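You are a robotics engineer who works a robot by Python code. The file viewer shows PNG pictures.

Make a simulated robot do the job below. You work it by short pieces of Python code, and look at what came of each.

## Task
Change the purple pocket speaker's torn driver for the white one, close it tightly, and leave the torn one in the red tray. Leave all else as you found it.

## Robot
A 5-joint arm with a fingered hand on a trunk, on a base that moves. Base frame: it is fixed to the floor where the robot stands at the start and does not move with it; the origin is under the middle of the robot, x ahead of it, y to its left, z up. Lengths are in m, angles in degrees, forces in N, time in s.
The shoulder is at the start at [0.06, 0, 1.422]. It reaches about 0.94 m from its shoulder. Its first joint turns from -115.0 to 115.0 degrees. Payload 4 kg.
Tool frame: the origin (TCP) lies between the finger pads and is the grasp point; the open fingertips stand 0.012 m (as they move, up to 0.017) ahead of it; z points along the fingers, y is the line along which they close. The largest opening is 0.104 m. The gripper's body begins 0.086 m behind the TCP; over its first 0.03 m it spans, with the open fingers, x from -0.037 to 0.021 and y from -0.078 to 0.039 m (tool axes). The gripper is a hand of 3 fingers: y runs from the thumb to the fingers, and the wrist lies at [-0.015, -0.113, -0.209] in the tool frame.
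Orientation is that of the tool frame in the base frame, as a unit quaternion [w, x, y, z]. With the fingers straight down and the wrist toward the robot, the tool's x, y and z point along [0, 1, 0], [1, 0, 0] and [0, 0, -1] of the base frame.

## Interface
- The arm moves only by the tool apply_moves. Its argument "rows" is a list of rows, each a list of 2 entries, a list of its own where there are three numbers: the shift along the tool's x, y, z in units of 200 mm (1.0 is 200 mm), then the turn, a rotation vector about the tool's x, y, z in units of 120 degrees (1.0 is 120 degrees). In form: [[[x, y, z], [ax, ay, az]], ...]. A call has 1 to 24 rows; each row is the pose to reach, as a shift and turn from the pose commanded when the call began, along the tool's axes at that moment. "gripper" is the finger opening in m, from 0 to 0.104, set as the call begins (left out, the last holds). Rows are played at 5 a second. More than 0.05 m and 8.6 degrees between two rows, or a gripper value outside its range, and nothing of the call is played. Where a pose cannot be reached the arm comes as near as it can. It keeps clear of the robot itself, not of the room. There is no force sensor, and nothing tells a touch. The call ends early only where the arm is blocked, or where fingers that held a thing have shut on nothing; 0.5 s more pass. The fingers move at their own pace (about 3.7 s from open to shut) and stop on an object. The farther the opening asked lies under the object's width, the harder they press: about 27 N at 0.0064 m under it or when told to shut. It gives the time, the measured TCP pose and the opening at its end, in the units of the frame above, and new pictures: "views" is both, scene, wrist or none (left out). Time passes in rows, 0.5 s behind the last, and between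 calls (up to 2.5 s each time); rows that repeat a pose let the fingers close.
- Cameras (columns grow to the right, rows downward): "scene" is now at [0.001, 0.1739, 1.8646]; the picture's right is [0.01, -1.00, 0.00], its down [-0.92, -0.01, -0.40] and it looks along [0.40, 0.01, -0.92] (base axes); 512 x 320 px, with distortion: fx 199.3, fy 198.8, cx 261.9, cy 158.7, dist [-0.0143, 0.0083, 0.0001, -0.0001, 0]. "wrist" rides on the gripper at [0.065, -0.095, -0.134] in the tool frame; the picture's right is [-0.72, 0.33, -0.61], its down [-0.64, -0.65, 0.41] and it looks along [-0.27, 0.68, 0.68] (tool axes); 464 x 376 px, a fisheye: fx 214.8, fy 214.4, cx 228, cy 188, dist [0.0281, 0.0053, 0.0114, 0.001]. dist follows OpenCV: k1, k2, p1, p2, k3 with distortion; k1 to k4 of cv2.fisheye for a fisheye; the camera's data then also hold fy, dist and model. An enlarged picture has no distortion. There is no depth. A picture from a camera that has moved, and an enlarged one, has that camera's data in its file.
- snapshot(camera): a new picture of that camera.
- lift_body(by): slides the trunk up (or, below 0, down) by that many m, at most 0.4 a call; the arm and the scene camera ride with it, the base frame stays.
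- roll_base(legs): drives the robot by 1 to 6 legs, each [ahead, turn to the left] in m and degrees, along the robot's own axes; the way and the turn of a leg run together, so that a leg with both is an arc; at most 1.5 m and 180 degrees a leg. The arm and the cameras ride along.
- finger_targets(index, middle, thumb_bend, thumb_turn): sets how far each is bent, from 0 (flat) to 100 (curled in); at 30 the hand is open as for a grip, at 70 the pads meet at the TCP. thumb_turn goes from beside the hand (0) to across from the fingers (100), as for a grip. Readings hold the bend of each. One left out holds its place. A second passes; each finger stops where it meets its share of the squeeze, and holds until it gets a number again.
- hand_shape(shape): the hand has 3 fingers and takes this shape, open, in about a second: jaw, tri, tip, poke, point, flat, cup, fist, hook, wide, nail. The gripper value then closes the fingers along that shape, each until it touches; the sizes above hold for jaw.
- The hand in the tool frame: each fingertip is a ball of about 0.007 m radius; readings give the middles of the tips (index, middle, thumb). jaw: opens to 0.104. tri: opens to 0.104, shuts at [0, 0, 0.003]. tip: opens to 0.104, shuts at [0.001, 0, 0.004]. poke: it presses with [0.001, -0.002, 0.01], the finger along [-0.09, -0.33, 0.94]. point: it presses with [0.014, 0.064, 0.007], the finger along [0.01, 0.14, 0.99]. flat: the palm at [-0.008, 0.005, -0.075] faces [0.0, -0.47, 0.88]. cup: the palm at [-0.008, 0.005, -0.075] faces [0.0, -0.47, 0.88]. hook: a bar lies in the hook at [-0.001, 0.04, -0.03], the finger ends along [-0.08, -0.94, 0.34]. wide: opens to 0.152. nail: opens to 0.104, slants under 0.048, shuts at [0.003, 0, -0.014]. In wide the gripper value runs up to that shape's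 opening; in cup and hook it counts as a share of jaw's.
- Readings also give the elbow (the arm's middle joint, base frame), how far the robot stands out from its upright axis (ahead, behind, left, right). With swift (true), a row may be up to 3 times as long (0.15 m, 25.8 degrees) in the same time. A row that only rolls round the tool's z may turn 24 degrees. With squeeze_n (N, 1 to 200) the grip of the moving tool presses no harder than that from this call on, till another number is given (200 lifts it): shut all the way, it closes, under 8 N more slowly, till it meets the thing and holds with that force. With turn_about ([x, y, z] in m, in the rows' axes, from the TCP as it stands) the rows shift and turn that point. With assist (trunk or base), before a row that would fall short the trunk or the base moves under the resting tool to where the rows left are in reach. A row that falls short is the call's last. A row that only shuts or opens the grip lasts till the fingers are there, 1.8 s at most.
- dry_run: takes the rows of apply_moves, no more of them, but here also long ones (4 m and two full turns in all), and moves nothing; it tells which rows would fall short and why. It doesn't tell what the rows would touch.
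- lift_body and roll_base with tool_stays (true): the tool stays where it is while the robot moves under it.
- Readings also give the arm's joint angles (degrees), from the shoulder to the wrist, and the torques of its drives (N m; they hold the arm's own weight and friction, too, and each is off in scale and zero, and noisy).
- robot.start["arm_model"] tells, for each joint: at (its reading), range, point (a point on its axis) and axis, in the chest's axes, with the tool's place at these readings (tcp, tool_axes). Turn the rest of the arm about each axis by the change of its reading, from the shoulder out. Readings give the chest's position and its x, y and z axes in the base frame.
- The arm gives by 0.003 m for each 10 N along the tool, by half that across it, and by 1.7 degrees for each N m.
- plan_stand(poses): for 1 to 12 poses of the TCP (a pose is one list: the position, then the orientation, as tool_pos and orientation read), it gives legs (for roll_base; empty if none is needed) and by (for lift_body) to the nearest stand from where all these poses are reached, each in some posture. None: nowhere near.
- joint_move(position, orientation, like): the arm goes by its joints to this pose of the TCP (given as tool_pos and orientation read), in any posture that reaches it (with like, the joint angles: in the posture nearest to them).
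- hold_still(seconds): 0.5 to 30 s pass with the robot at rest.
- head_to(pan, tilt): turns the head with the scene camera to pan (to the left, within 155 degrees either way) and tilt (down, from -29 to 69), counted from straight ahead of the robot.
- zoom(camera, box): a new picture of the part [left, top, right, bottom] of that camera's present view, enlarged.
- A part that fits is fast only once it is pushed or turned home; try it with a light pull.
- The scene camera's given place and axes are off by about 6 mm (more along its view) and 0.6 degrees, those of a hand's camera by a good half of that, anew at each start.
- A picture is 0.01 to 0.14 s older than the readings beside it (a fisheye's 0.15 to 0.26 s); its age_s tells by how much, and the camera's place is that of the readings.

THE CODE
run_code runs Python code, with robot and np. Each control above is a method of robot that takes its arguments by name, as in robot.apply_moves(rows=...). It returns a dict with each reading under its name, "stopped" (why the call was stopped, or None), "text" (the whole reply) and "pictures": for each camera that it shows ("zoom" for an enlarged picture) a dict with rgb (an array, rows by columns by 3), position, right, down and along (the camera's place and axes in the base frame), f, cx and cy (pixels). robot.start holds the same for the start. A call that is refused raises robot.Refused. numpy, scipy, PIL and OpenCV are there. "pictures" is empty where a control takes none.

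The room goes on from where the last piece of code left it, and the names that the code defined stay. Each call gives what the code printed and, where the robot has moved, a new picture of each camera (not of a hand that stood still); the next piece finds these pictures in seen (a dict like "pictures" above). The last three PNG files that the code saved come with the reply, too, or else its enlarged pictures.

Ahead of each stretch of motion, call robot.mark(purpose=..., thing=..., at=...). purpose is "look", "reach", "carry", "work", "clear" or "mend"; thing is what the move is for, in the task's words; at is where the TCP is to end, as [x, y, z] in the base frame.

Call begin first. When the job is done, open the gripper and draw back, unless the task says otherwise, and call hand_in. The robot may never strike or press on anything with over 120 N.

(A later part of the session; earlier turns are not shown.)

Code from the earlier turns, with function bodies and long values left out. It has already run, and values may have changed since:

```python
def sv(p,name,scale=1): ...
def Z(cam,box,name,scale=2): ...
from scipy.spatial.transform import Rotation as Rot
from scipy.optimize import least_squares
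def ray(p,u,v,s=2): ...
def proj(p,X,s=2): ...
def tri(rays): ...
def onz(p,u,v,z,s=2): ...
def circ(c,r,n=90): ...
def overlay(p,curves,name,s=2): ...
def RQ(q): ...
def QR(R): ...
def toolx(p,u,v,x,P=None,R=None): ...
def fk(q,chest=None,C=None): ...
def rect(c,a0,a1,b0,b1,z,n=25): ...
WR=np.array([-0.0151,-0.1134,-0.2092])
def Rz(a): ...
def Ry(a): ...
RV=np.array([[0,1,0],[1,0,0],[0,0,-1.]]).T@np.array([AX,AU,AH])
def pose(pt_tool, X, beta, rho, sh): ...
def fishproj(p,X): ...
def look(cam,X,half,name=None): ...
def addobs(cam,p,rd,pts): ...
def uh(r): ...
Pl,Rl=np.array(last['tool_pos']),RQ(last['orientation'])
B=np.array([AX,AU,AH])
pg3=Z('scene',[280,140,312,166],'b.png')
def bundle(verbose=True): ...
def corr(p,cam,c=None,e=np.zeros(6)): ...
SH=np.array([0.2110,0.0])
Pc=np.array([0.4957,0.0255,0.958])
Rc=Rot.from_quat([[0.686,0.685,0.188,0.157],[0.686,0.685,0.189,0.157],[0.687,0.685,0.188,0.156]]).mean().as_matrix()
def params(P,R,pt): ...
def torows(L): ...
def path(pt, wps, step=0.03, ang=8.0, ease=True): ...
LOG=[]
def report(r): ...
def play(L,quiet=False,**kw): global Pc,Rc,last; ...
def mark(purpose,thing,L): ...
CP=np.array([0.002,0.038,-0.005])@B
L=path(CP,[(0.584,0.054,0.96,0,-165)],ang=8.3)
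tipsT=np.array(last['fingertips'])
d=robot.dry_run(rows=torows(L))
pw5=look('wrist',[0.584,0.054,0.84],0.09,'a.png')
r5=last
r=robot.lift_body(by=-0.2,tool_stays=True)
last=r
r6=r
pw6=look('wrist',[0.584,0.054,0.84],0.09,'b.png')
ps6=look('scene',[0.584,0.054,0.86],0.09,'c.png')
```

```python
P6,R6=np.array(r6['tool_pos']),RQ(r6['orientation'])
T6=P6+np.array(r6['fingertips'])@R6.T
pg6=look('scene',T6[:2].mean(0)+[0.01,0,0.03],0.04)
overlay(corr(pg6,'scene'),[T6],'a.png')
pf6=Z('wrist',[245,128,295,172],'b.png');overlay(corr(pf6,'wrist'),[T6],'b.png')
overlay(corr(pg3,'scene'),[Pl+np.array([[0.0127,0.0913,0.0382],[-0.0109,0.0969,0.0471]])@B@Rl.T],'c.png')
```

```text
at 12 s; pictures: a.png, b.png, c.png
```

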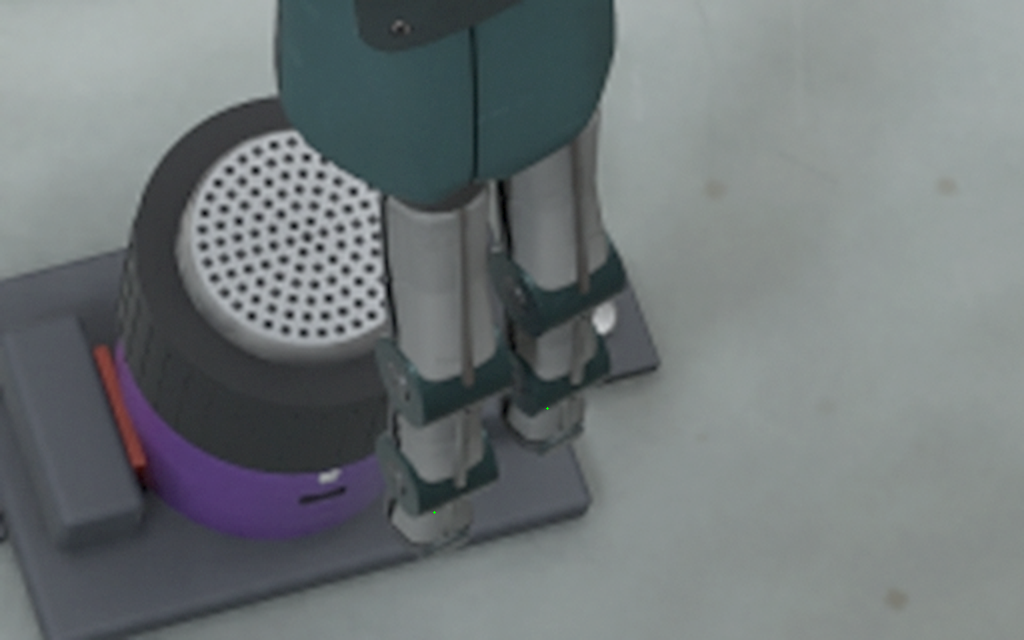

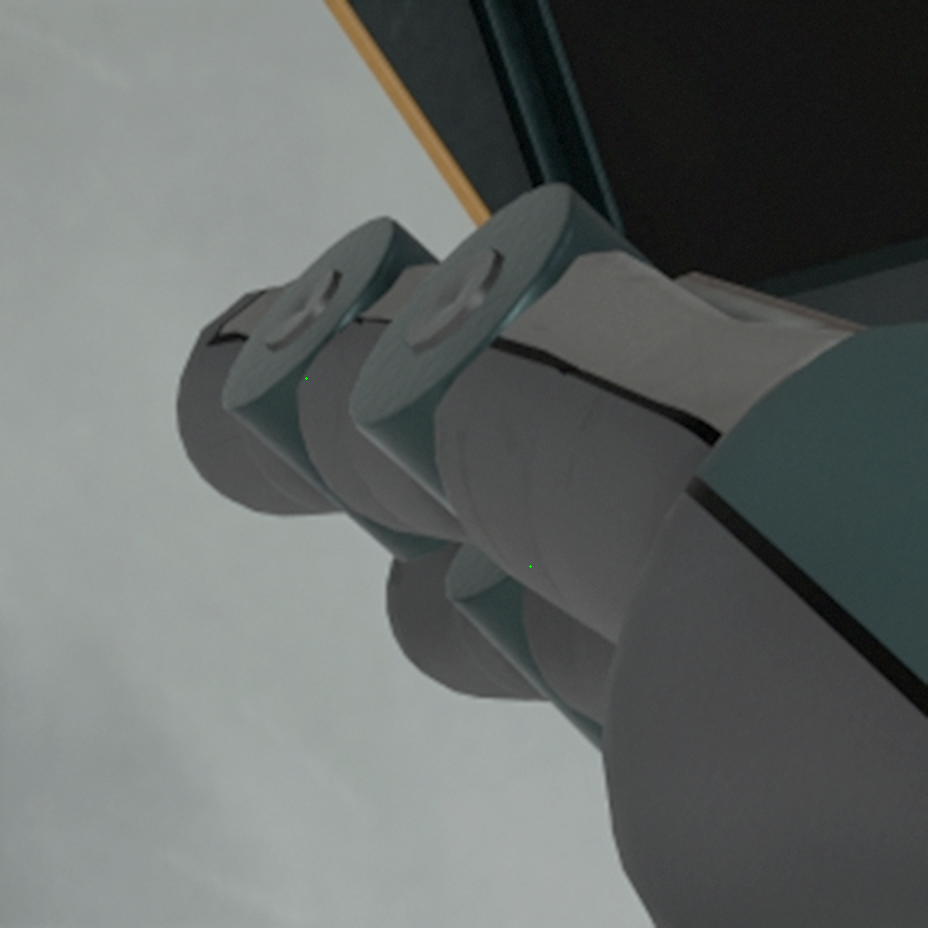

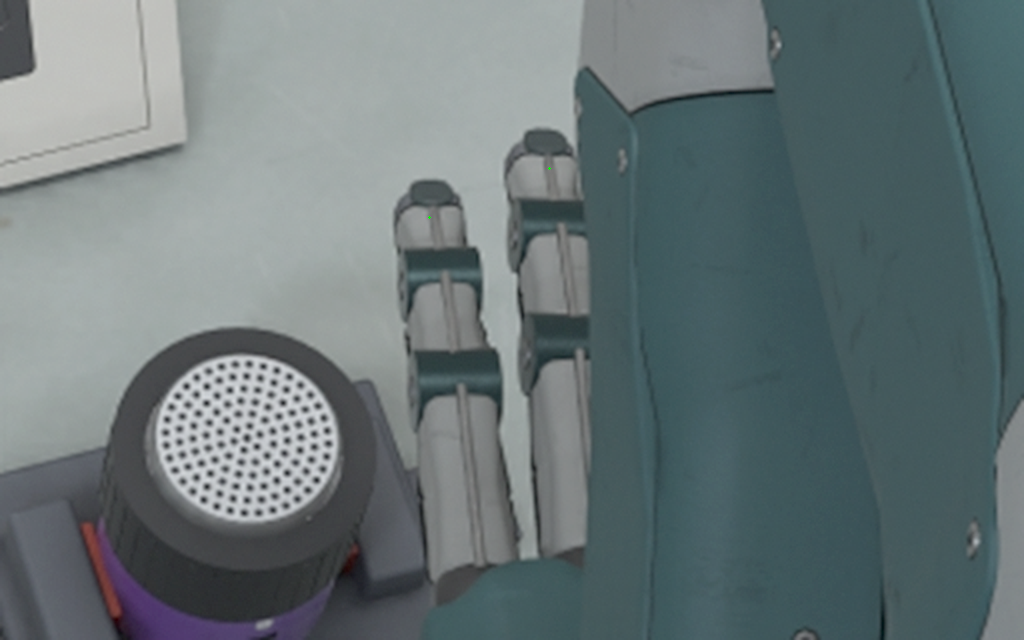

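```python
def trayy(p,uv,P,R,cam):
    o,d=ray(corr(p,cam),*uv);return B@R.T@(o-P),B@R.T@d
for n,a,b in [('ipip',(456,387),(559,279)),('idip',(441,282),(551,363)),('itip',(430,219),(546,409)),('mpip',(567,352),(448,367)),('mdip',(552,233),(439,469)),('mtip',(543,169),(432,512))]:
    print(n,tri([trayy(pg3,a,Pl,Rl,'scene'),trayy(pg6,b,P6,R6,'scene')]))
print(pg6['f'],np.linalg.norm(T6[0]-pg6['position']),'mm/px',np.linalg.norm(T6[0]-pg6['position'])/pg6['f']/2*1000)
```

```text
ipip (array([ 0.0114,  0.0841, -0.0019]), [np.float64(0.0008323659509731694), np.float64(0.0008323659509730995)])
idip (array([0.0116, 0.0886, 0.0232]), [np.float64(0.0007359686967848713), np.float64(0.0007359686967849357)])
itip (array([0.0121, 0.0906, 0.0392]), [np.float64(0.00048338117927044404), np.float64(0.00048338117927043515)])
mpip (array([-0.0097,  0.0881,  0.0042]), [np.float64(0.0007795715988242287), np.float64(0.0007795715988243297)])
mdip (array([-0.0104,  0.0941,  0.0324]), [np.float64(0.0011109323298432755), np.float64(0.001110932329843211)])
mtip (array([-0.0104,  0.0958,  0.0489]), [np.float64(0.0004920735969889346), np.float64(0.0004920735969889202)])
3120.1 1.0303606817869775 mm/px 0.165116611933428
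at 12 s; pictures: none, as the robot has not moved
```

```python
Pc,Rc=P6.copy(),R6.copy()
S=np.array([0.5861,0.0543]);ZT=0.873
CP=np.array([0.002,0.048,-0.004])@B
L=path(CP,[(*S,0.950,0,-30)],ang=8.3);print(len(L))
tipsT=np.array(last['fingertips'])
print(np.array([min((P+tipsT@R.T)[:,2]) for P,R in L]))
mark('reach',"purple pocket speaker's screw ring",L)
r=robot.finger_targets(thumb_bend=78,thumb_turn=100);print(r['bend'],uh(r))
r7=play(L);print(uh(r7))
pw7=look('wrist',[*S,0.84],0.09,'a.png');ps7=look('scene',[*S,0.86],0.09,'b.png')
```

```text
17
[0.9093 0.9087 0.908  0.9074 0.9067 0.906  0.9054 0.9047 0.904  0.9033 0.9026 0.902  0.9013 0.9006 0.8999 0.8992 0.8989]
[0.0, 0.0, 33.0, 100.0] [[ 0.0118  0.091   0.0387]
 [-0.0109  0.0969  0.0471]
 [-0.0003 -0.0122 -0.0028]]
t 17.5 stop None pos [0.5428 0.0715 0.9455] err mm [ 1.7  0.2 -0.5] deg [-0.02  0.29 -0.07] gap 0.0975
  q [-7.0, 64.1, 0.0, 115.5, 0.0, 0.5, 30.1] tq [-0.08, -15.69, -0.35, -1.49, 0.01, -0.17, -0.03] bend [0.0, 0.0, 33.0, 100.0] tips [[0.0118, 0.096, -0.0239], [-0.0109, 0.1057, -0.0207], [0.0001, -0.0115, 0.0045]] chest [0.1498, -0.0005, 1.4203]
[[ 0.0118  0.091   0.0387]
 [-0.0109  0.0969  0.0471]
 [ 0.0001 -0.0119 -0.0033]]
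at 17 s; pictures: scene, wrist, a.png, b.png
```

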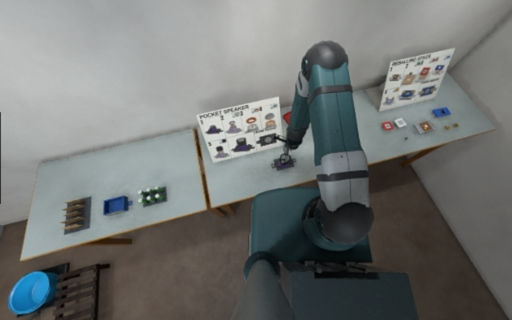

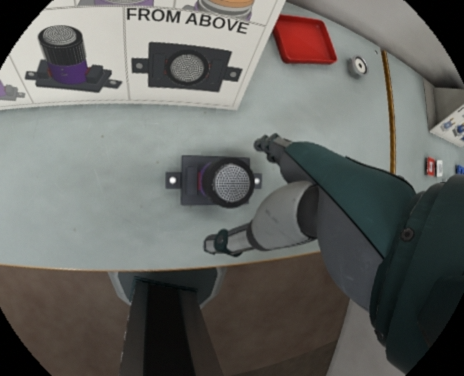

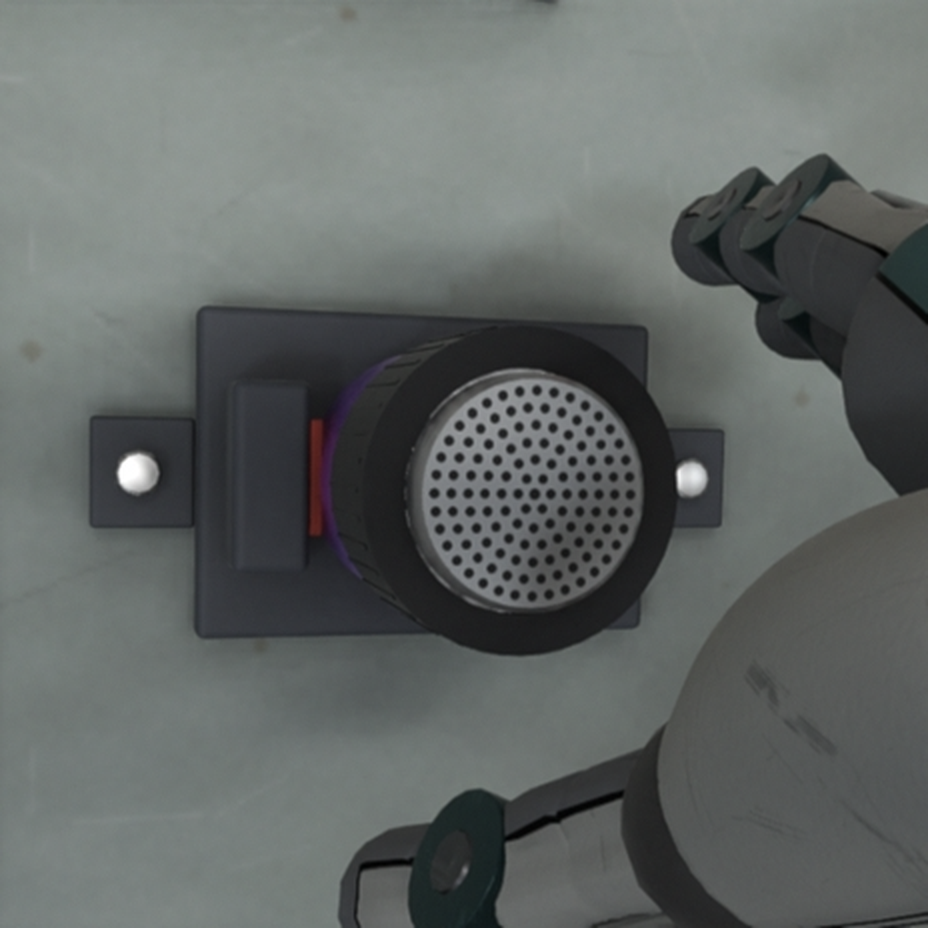

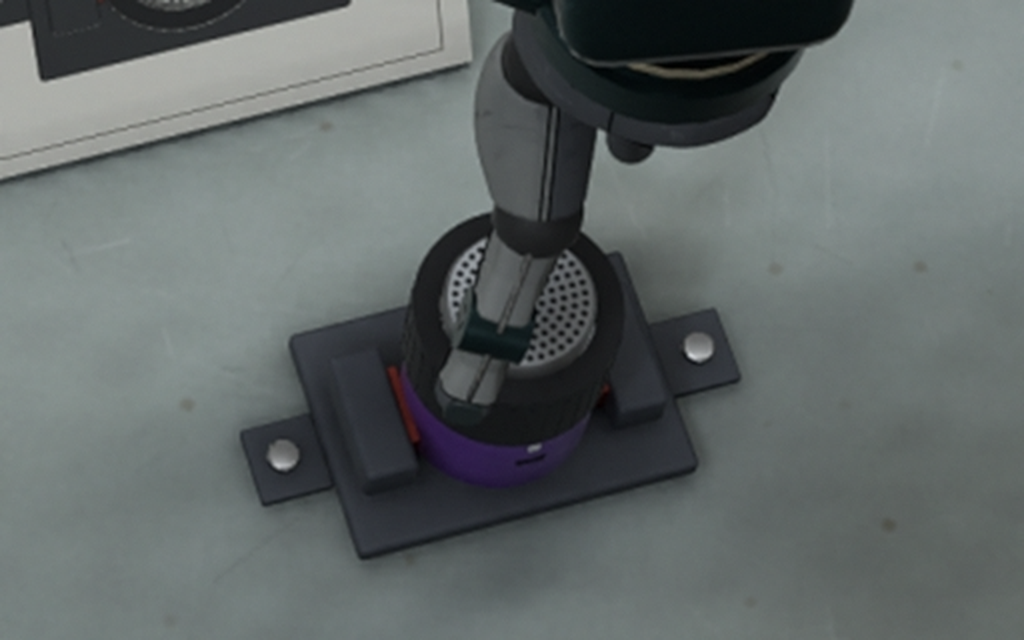

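```python
addobs('wrist',pw7,r7,{'screwL':(138,472),'screwR':(691,478),'grille':(534,494),'spot1':(31,350),'spot2':(348,14),'spot3':(801,397),'spot4':(260,647)})
addobs('scene',ps7,r7,{'screwL':(283,455),'screwR':(698,347),'led':(534,447),'port':(530,461),'spot1':(187,405),'spot2':(325,126),'spot3':(775,269),'spot4':(409,558)})
pd7=look('wrist',[0.92,-0.166,0.82],0.06,'b.png');pt7=look('wrist',[0.893,-0.024,0.81],0.13,'c.png')
r=robot.finger_targets(thumb_bend=88,thumb_turn=100);print(r['text'],uh(r));last=r
p=Z('wrist',[190,170,320,280],'a.png')
```

```text
time_s: 18.8
tool_pos: [0.543, 0.0716, 0.9455]
orientation: [-0.266, 0.791, 0.522, -0.177]
finger_gap: 0.0744
shape: fingers
bend: [0.0, 0.0, 82.0, 84.0]
fingertips: [[0.0118, 0.096, -0.0239], [-0.0109, 0.1057, -0.0207], [0.0038, 0.0083, -0.0029]]
joint angles: [-7.0, 64.1, 0.0, 115.5, 0.0, 0.5, 30.0]
joint torques: [-0.01, -15.79, -0.3, -1.15, 0.04, -0.23, -0.02]
elbow: [0.5314, 0.0381, 1.5317]
trunk travel left (down, up): [-0.931, 0.059]
robot x, y, heading: [0.1509, -0.0012, -0.2]
stands out: [0.49, 0.286, 0.326, 0.326]
chest position: [0.1499, -0.0005, 1.4203]
chest axes: [[1.0, -0.0018, 0.0], [0.0018, 1.0, -0.0001], [0.0, 0.0001, 1.0]]
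head pan, tilt: [0.8, 66.7] [[ 0.0118  0.091   0.0387]
 [-0.0109  0.0969  0.0471]
 [ 0.0038  0.0084  0.0027]]
at 19 s; pictures: scene, wrist, b.png, c.png, a.png
```

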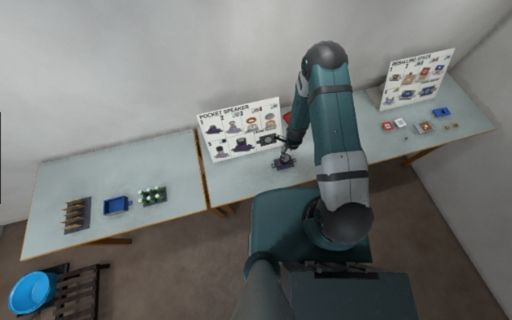

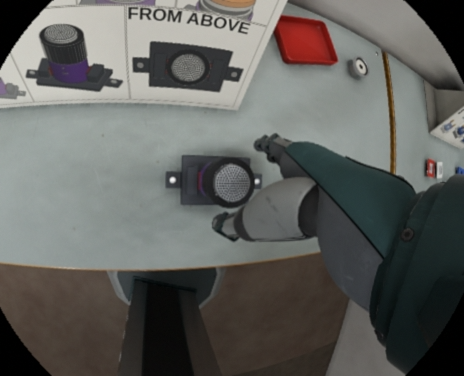

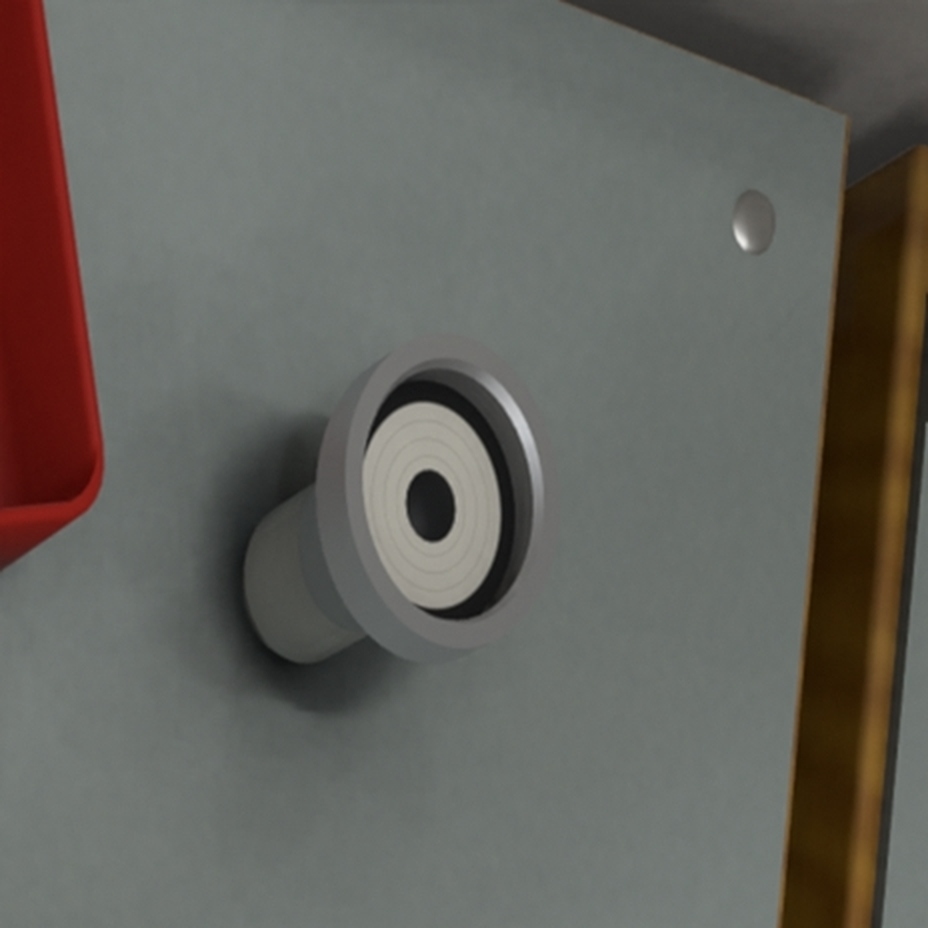

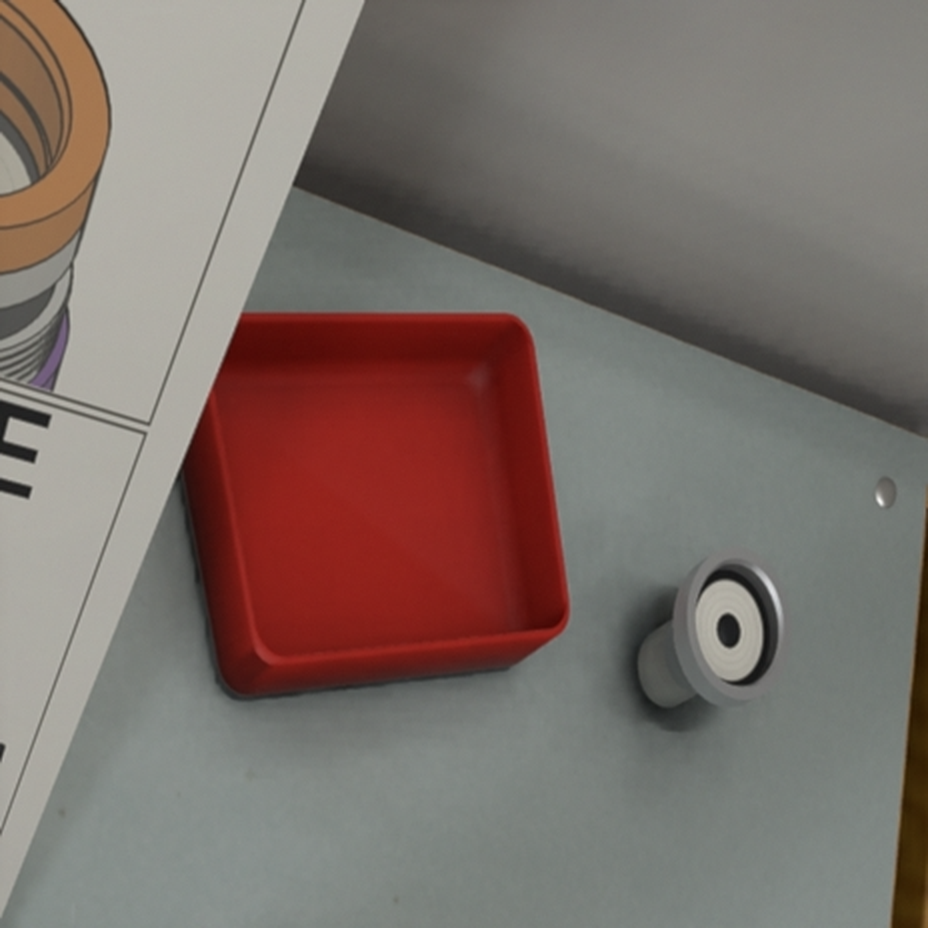

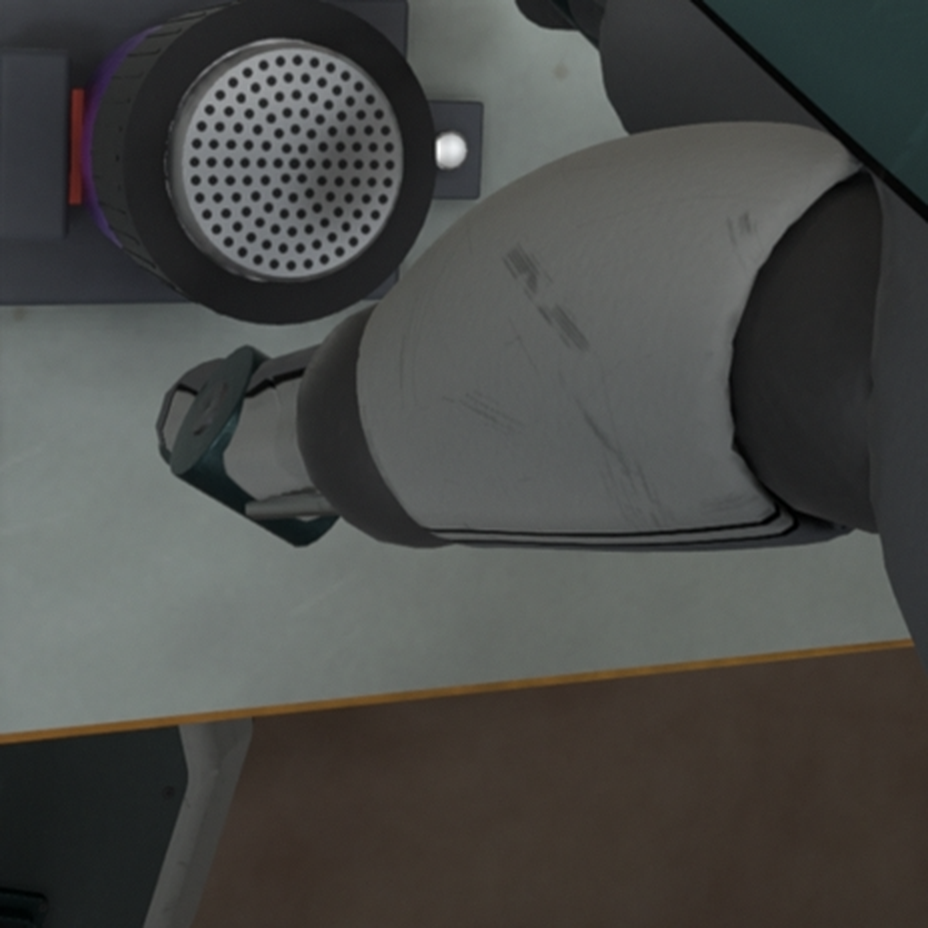

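```python
addobs('wrist',pd7,r7,{'drv':(431,505)})
CAL,PT=bundle()
S=(PT['screwL']+PT['screwR']+PT['grille'])[:2]/3;ZT=PT['grille'][2]-0.0056;print(S,ZT)
r=robot.finger_targets(thumb_bend=80,thumb_turn=100);print(r['bend'],uh(r))
CPo=np.array([0.001,0.043,-0.003])@B
if uh(r)[2,1]<0.002:
    L=path(CPo,[(S[0]-0.0015,S[1],ZT+0.012,0,-30)],step=0.015)
    mark('reach',"purple pocket speaker's screw ring",L)
    r8=play(L);print(uh(r8))
    pw8=look('wrist',[*S,0.85],0.075,'a.png');ps8=look('scene',[*S,0.86],0.08,'b.png')
```

```text
cost 54.16186077233351 212 cal [ 0.0015 -0.0024 -0.0003 -0.0048 -0.0055 -0.0033 -0.001   0.0005  0.0011  0.0015  0.0012 -0.0019] [0.0006 0.0006 0.0009 0.0021 0.0018 0.002  0.0028 0.0028 0.0033 0.0024 0.0025 0.0026]
drv [ 0.9212 -0.1661  0.821 ] [0.0018 0.0013 0.0016]
grille [0.5851 0.054  0.8802] [0.0004 0.0003 0.0007]
led [0.5582 0.0461 0.8371] [0.0005 0.0003 0.0008]
port [0.5578 0.0462 0.828 ] [0.0005 0.0003 0.0008]
screwL [0.5671 0.1152 0.8066] [0.0004 0.0004 0.0008]
screwR [ 0.6029 -0.0071  0.8064] [0.0004 0.0004 0.0009]
spot1 [0.5848 0.1427 0.8001] [0.0005 0.0005 0.0009]
spot2 [0.677  0.1009 0.7992] [0.0006 0.0004 0.001 ]
spot3 [ 0.6313 -0.0323  0.7999] [0.0005 0.0004 0.0009]
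spot4 [0.5373 0.0784 0.8008] [0.0004 0.0004 0.0008]
[0.585 0.054] 0.8745901390287397
[0.0, 0.0, 90.0, 78.0] [[ 0.0118  0.091   0.0387]
 [-0.0109  0.0969  0.0471]
 [ 0.0101  0.0077  0.0019]]
at 20 s; pictures: scene, wrist
```

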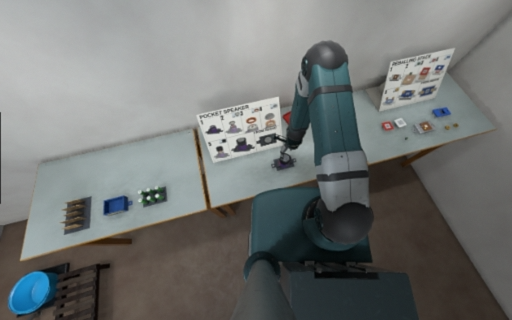

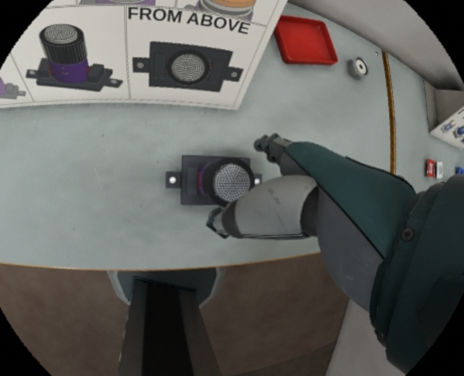

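```python
for i in range(3):
    r=robot.hold_still(seconds=0.5);print(r['time_s'],r['bend'],uh(r)[2],r['finger_gap'])
last=r
p=Z('wrist',[190,160,330,270],'a.png');p=look('scene',[0.55,0.066,0.98],0.05,'b.png')
```

```text
20.6 [0.0, 0.0, 88.0, 76.0] [0.0125 0.0052 0.0018] 0.079
21.1 [0.0, 0.0, 87.0, 75.0] [0.0126 0.0052 0.0011] 0.0793
21.6 [0.0, 0.0, 90.0, 74.0] [0.0149 0.0064 0.001 ] 0.0776
at 22 s; pictures: scene, wrist, a.png, b.png
```

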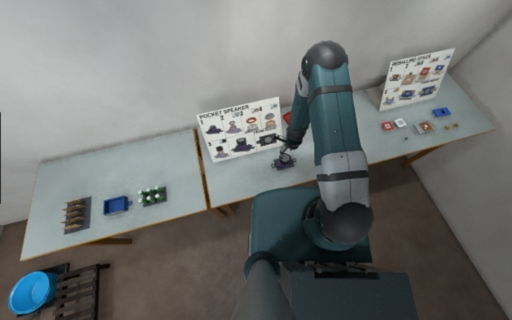

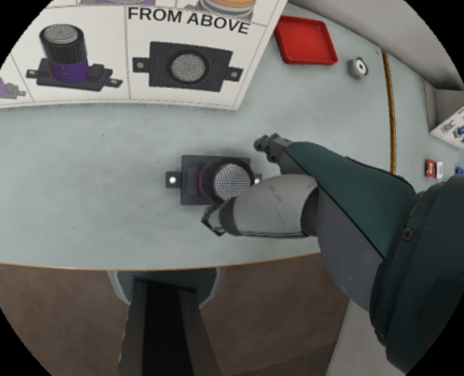

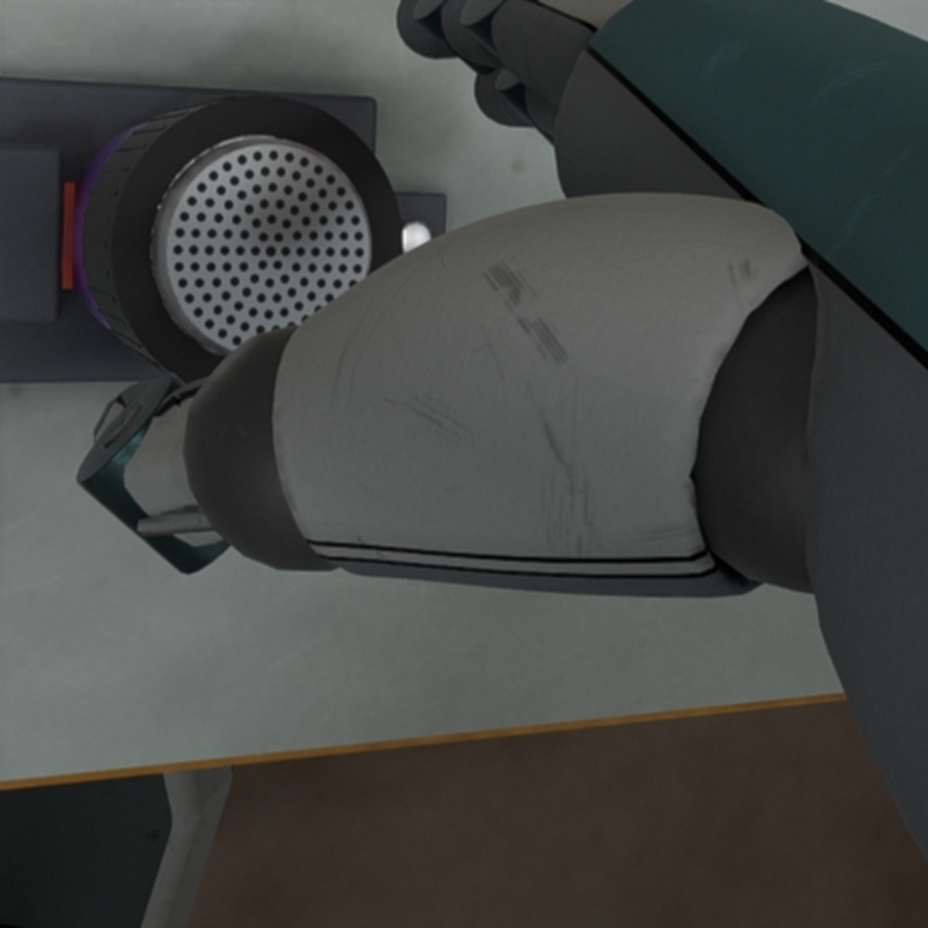

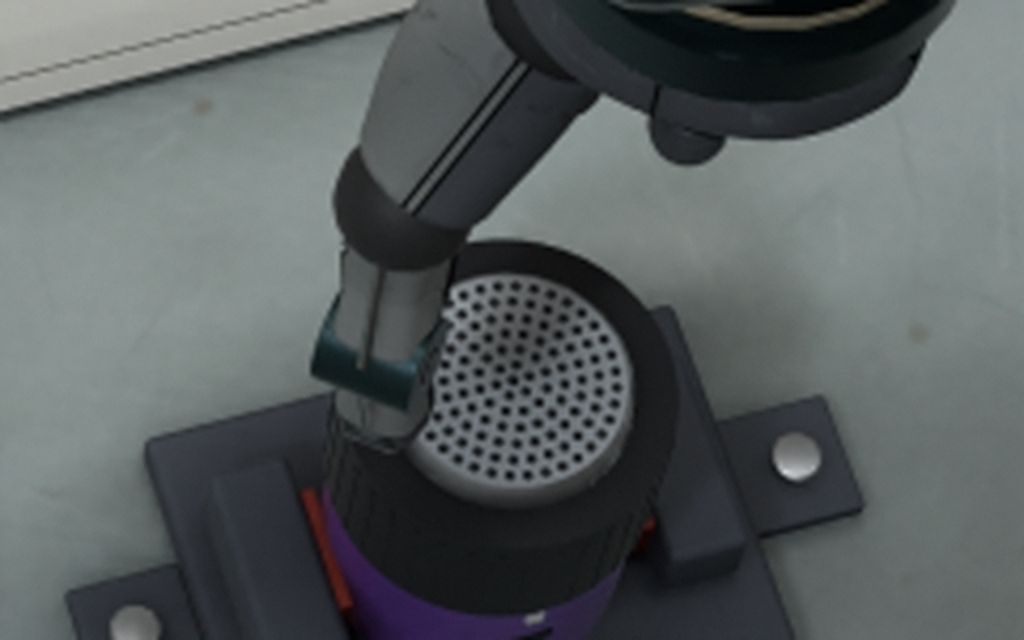

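```python
def br(psi,gam):
    def f(v):
        y=(Ry(-v[0])@Rz(v[1])@RV)[:,1]
        return [np.degrees(np.arctan2(y[1],y[0]))-psi,np.degrees(np.arcsin(-y[2]))-gam]
    return tuple(least_squares(f,[37-gam,psi]).x)
for ps in (0,15,30,45,55):
    b=br(ps,14);print(ps,np.round(b,1),'phi',np.degrees(np.arcsin((Ry(-b[0])@Rz(b[1])@RV)[2,0])).round(1))
GP=np.array([-0.0013,0,0.008])
OFF=np.array([-0.0012,0,0.0004])
ZG=ZT-0.0135
L=path(GP,[(*(np.r_[S,0.945]+OFF),*br(-45,14)),(*(np.r_[S,0.897]+OFF),*br(-45,14),0.016)],ang=7);print(len(L))
mark('reach',"purple pocket speaker's screw ring",L)
r8=play(L,gripper=0.078)
pw8=look('wrist',[*S,0.86],0.075,'a.png');ps8=look('scene',[*S,0.86],0.08,'b.png')
```

```text
0 [23.  0.] phi 0.0
15 [24.  18.3] phi -7.3
30 [27.4 37.4] phi -16.3
45 [36.4 59.2] phi -30.7
55 [59.2 84.4] phi -58.7
12
t 24.4 stop None pos [0.5838 0.0516 0.905 ] err mm [0.8 1.1 0.3] deg [-0.06  0.19  0.22] gap 0.0785
  q [-2.2, 80.5, 0.0, 122.1, 0.0, -58.8, 59.2] tq [0.01, -14.56, -0.03, 1.63, 0.0, -0.76, -0.02] bend [40.0, 40.0, 39.0, 99.0] tips [[0.0064, 0.0466, 0.0039], [-0.0111, 0.0465, 0.0034], [0.0001, -0.0463, 0.0025]] chest [0.1498, -0.0005, 1.4203]
at 24 s; pictures: scene, wrist, a.png, b.png
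```

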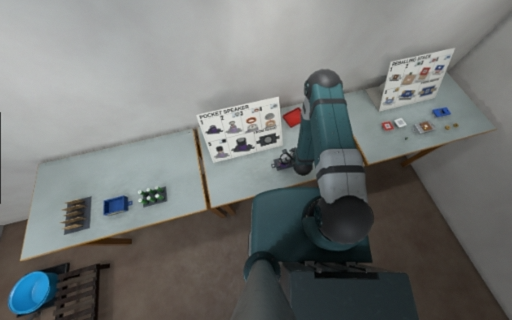

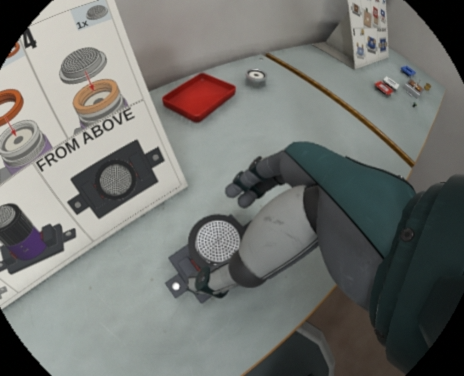

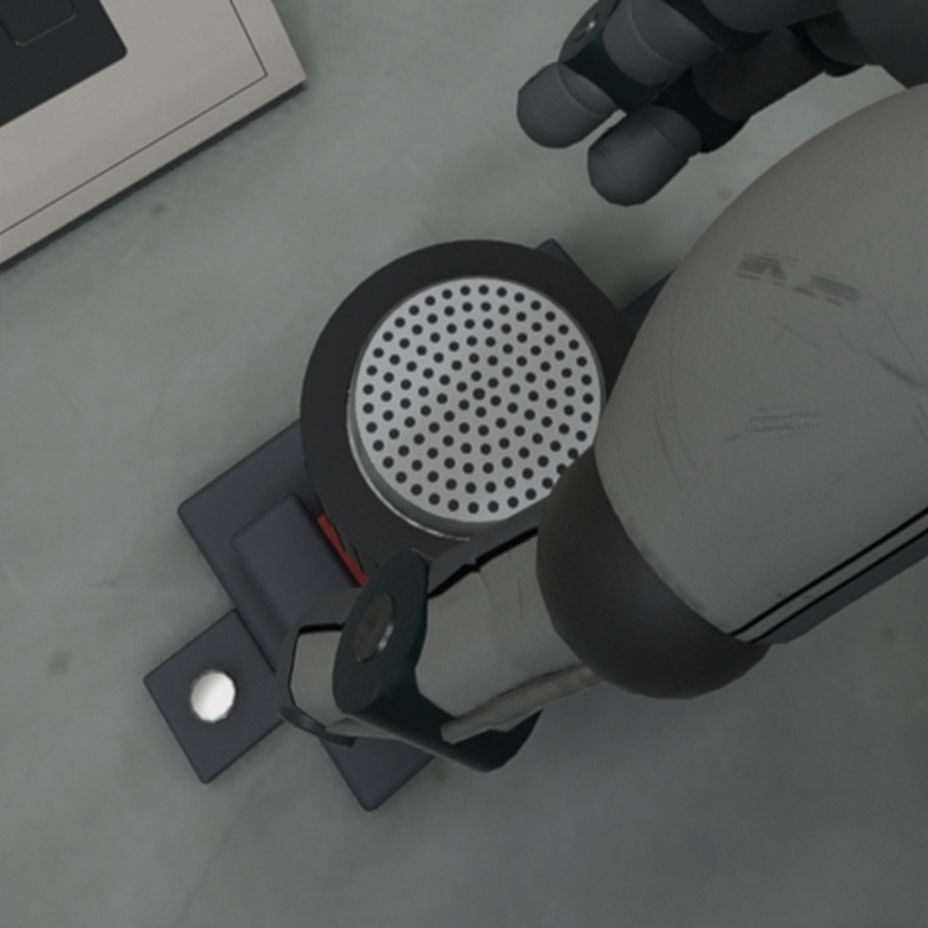

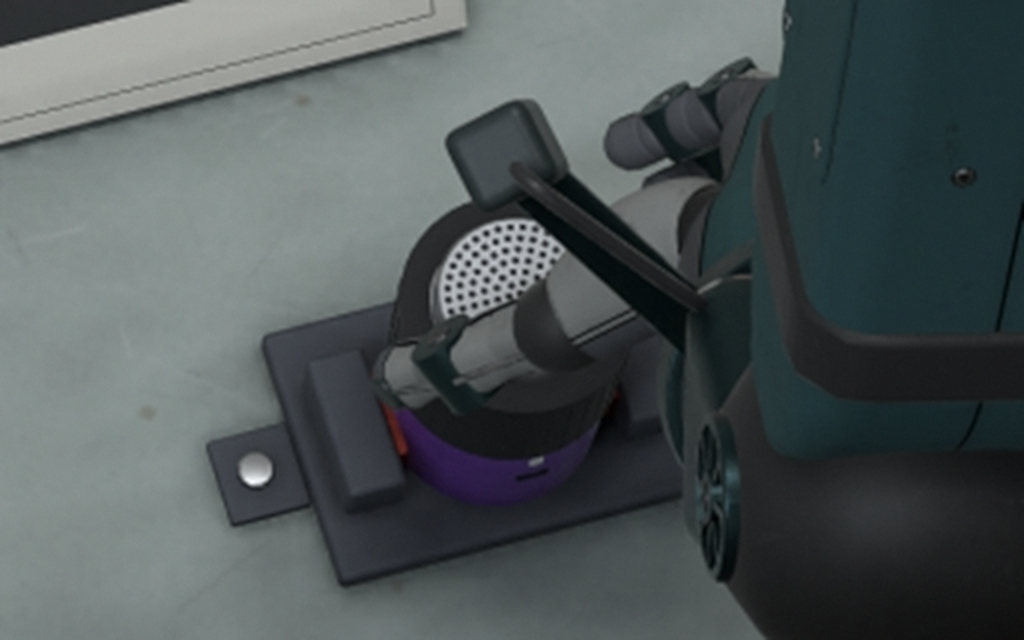

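```python
addobs('wrist',pw8,r8,{'screwL':(213,695),'grille':(478,394),'spot1':(60,662),'spot2':(157,209),'spot3':(724,192)})
pd8=look('wrist',[0.921,-0.166,0.82],0.05,'c.png')
CAL,PT=bundle()
S=(PT['screwL']+PT['screwR']+PT['grille'])[:2]/3;ZT=PT['grille'][2]-0.0056;print(S,ZT)
GP=np.array([-0.0012,0,0.0033]);OFF=np.array([-0.001,-0.0006,0.0])
ZG=ZT-0.013
L=path(GP,[(*(np.r_[S,ZG]+OFF),*br(-36,14))],step=0.012,ang=5)
mark('reach',"purple pocket speaker's screw ring",L)
r9=play(L)
pw9=look('wrist',[*S,0.86],0.06,'a.png')
r=play([(Pc,Rc)]*2,gripper=0.045)
pw10=look('wrist',[*S,0.86],0.06,'b.png');r10=r
```

```text
cost 63.16604901211937 234 cal [ 0.0014 -0.0028 -0.0001 -0.0056 -0.0057 -0.0031 -0.0011  0.0005  0.0017  0.0012  0.0011 -0.0019] [0.0006 0.0006 0.0009 0.002  0.0017 0.002  0.0028 0.0027 0.0032 0.0024 0.0024 0.0025]
drv [ 0.9213 -0.1662  0.82  ] [0.0017 0.0012 0.0014]
grille [0.585  0.0541 0.8797] [0.0003 0.0003 0.0006]
led [0.5581 0.0462 0.8366] [0.0005 0.0003 0.0008]
port [0.5577 0.0464 0.8275] [0.0005 0.0003 0.0008]
screwL [0.567  0.1152 0.8061] [0.0004 0.0004 0.0008]
screwR [ 0.6028 -0.007   0.8058] [0.0004 0.0004 0.0008]
spot1 [0.5847 0.1428 0.7995] [0.0004 0.0004 0.0008]
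spot2 [0.6769 0.1011 0.7985] [0.0005 0.0004 0.0009]
spot3 [ 0.6313 -0.0322  0.7991] [0.0005 0.0004 0.0009]
spot4 [0.5372 0.0786 0.8003] [0.0004 0.0004 0.0007]
[0.5849 0.0541] 0.8740811092045616
t 25.6 stop None pos [0.5836 0.0536 0.8645] err mm [-1.   0.6  0. ] deg [-0.04 -0.04 -0.03] gap 0.0785
  q [-2.8, 83.0, 0.0, 114.5, 0.0, -47.4, 45.7] tq [0.28, -15.24, -0.19, 1.39, 0.01, -0.57, 0.03] bend [40.0, 40.0, 39.0, 99.0] tips [[0.0064, 0.0466, 0.0039], [-0.0111, 0.0465, 0.0034], [0.0001, -0.0463, 0.0025]] chest [0.15, -0.0005, 1.4203]
t 27.1 stop None pos [0.5863 0.0514 0.8635] err mm [ 1.7 -1.6 -1. ] deg [-0.21 -0.28  0.12] gap 0.0493
  q [-2.4, 83.1, 0.0, 114.4, 0.0, -47.9, 45.2] tq [3.2, -14.16, -0.11, 2.04, -0.01, -0.35, -0.05] bend [51.0, 50.0, 54.0, 100.0] tips [[0.0062, 0.0328, 0.0034], [-0.011, 0.0337, 0.0044], [0.0012, -0.0356, 0.0028]] chest [0.1508, 0.001, 1.4199]
at 27 s; pictures: scene, wrist, c.png, a.png, b.png
```

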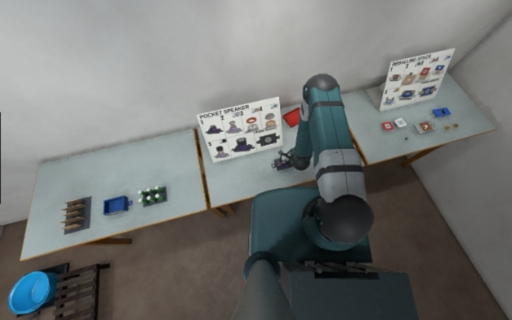

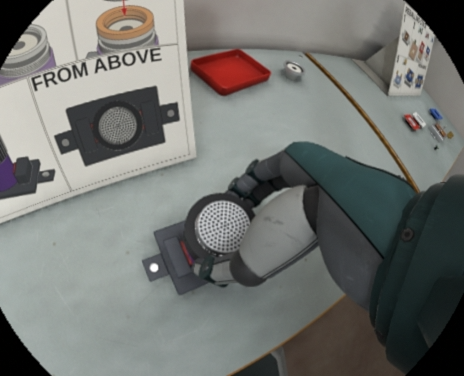

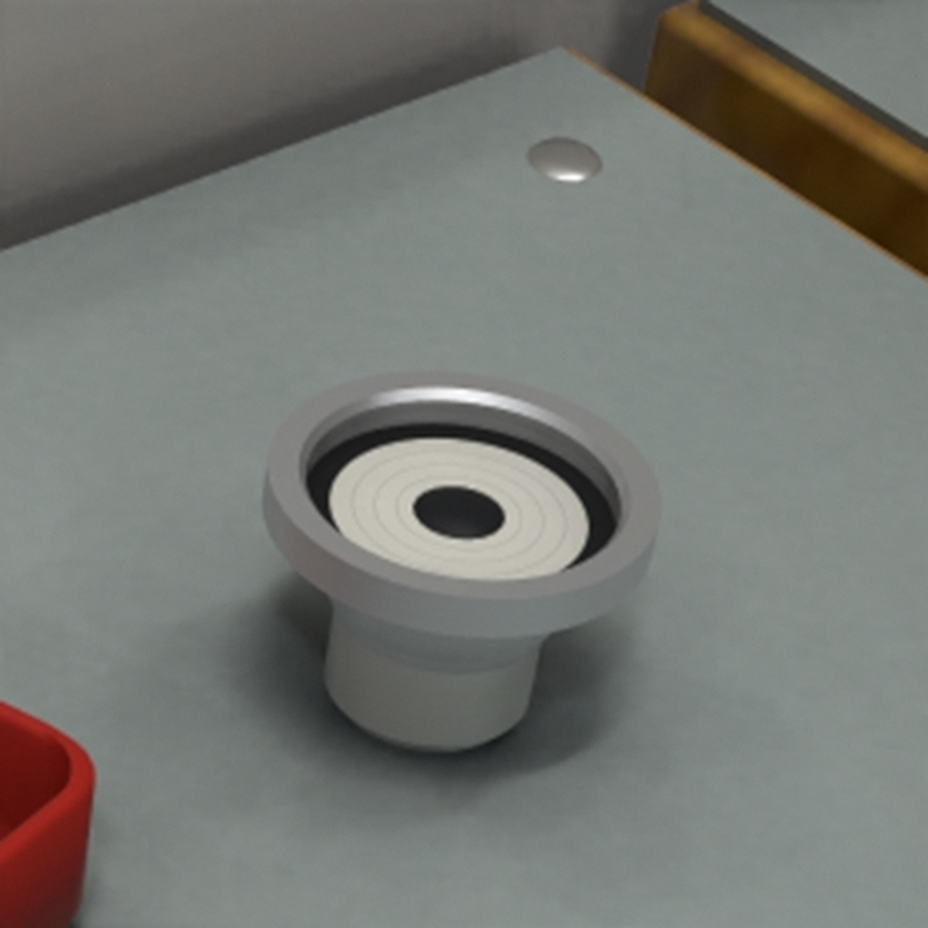

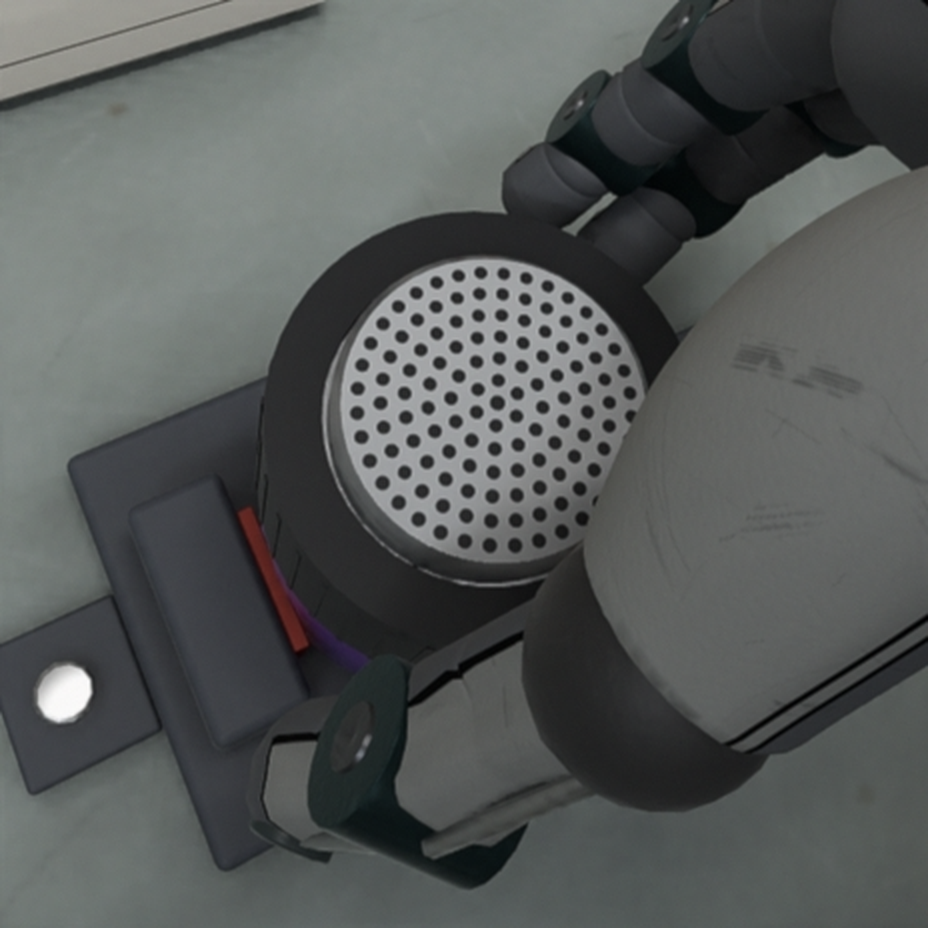

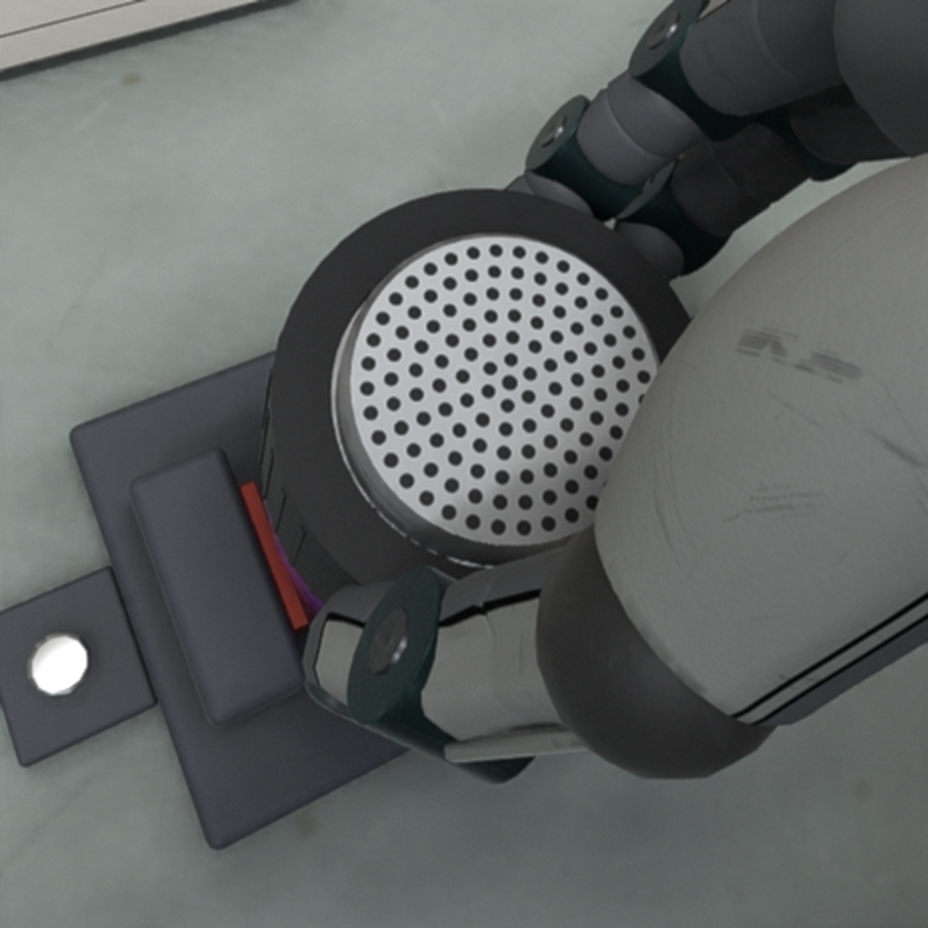

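```python
def tipsW(r): return np.array(r['tool_pos'])+np.array(r['fingertips'])@RQ(r['orientation']).T
def tiprel(r,c=None):
    c=np.r_[S,ZT] if c is None else c
    d=tipsW(r)-c;return np.round(np.c_[np.hypot(d[:,0],d[:,1])*1000,np.degrees(np.arctan2(d[:,1],d[:,0])),d[:,2]*1000],1).tolist()
print(tiprel(r9),tiprel(r10))
addobs('wrist',pw9,r9,{'screwL':(64,692),'grille':(497,403),'spot2':(118,109)})
addobs('wrist',pw10,r10,{'screwL':(58,664),'grille':(509,382),'spot2':(131,78),'spot4':(307,824)})
addobs('wrist',pd8,r8,{'drv':(459,512)})
CAL,PT=bundle()
ps10=look('scene',[*S,0.86],0.05,'a.png')
overlay(corr(pw10,'wrist'),[circ([*S,ZT],0.029),circ([*S,ZT+0.0056],0.020),tipsW(r10)],'b.png')
```

```text
[[44.5, -25.4, -22.0], [43.8, -46.9, -27.8], [46.3, 146.8, -0.6]] [[34.7, -24.2, -19.2], [35.0, -50.1, -26.4], [32.5, 145.6, -4.3]]
cost 118.17541328076348 274 cal [ 0.0012 -0.0022 -0.0005 -0.0035 -0.0055 -0.0031 -0.0014 -0.0001  0.0008  0.0005  0.0014 -0.0036] [0.0005 0.0005 0.0008 0.0017 0.0015 0.0019 0.0027 0.0026 0.0031 0.0023 0.0024 0.0023]
drv [ 0.9213 -0.1658  0.8206] [0.0016 0.0011 0.0013]
grille [0.5852 0.054  0.8796] [0.0003 0.0003 0.0006]
led [0.5582 0.0461 0.8364] [0.0005 0.0003 0.0007]
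port [0.5578 0.0462 0.8273] [0.0005 0.0003 0.0008]
screwL [0.5667 0.1151 0.806 ] [0.0004 0.0004 0.0007]
screwR [ 0.6029 -0.0071  0.8057] [0.0004 0.0003 0.0008]
spot1 [0.5846 0.1428 0.7993] [0.0004 0.0004 0.0008]
spot2 [0.6768 0.1012 0.7985] [0.0005 0.0004 0.0009]
spot3 [ 0.6315 -0.0323  0.7991] [0.0005 0.0004 0.0008]
spot4 [0.5373 0.0784 0.7999] [0.0004 0.0004 0.0007]
at 27 s; pictures: a.png, b.png
```

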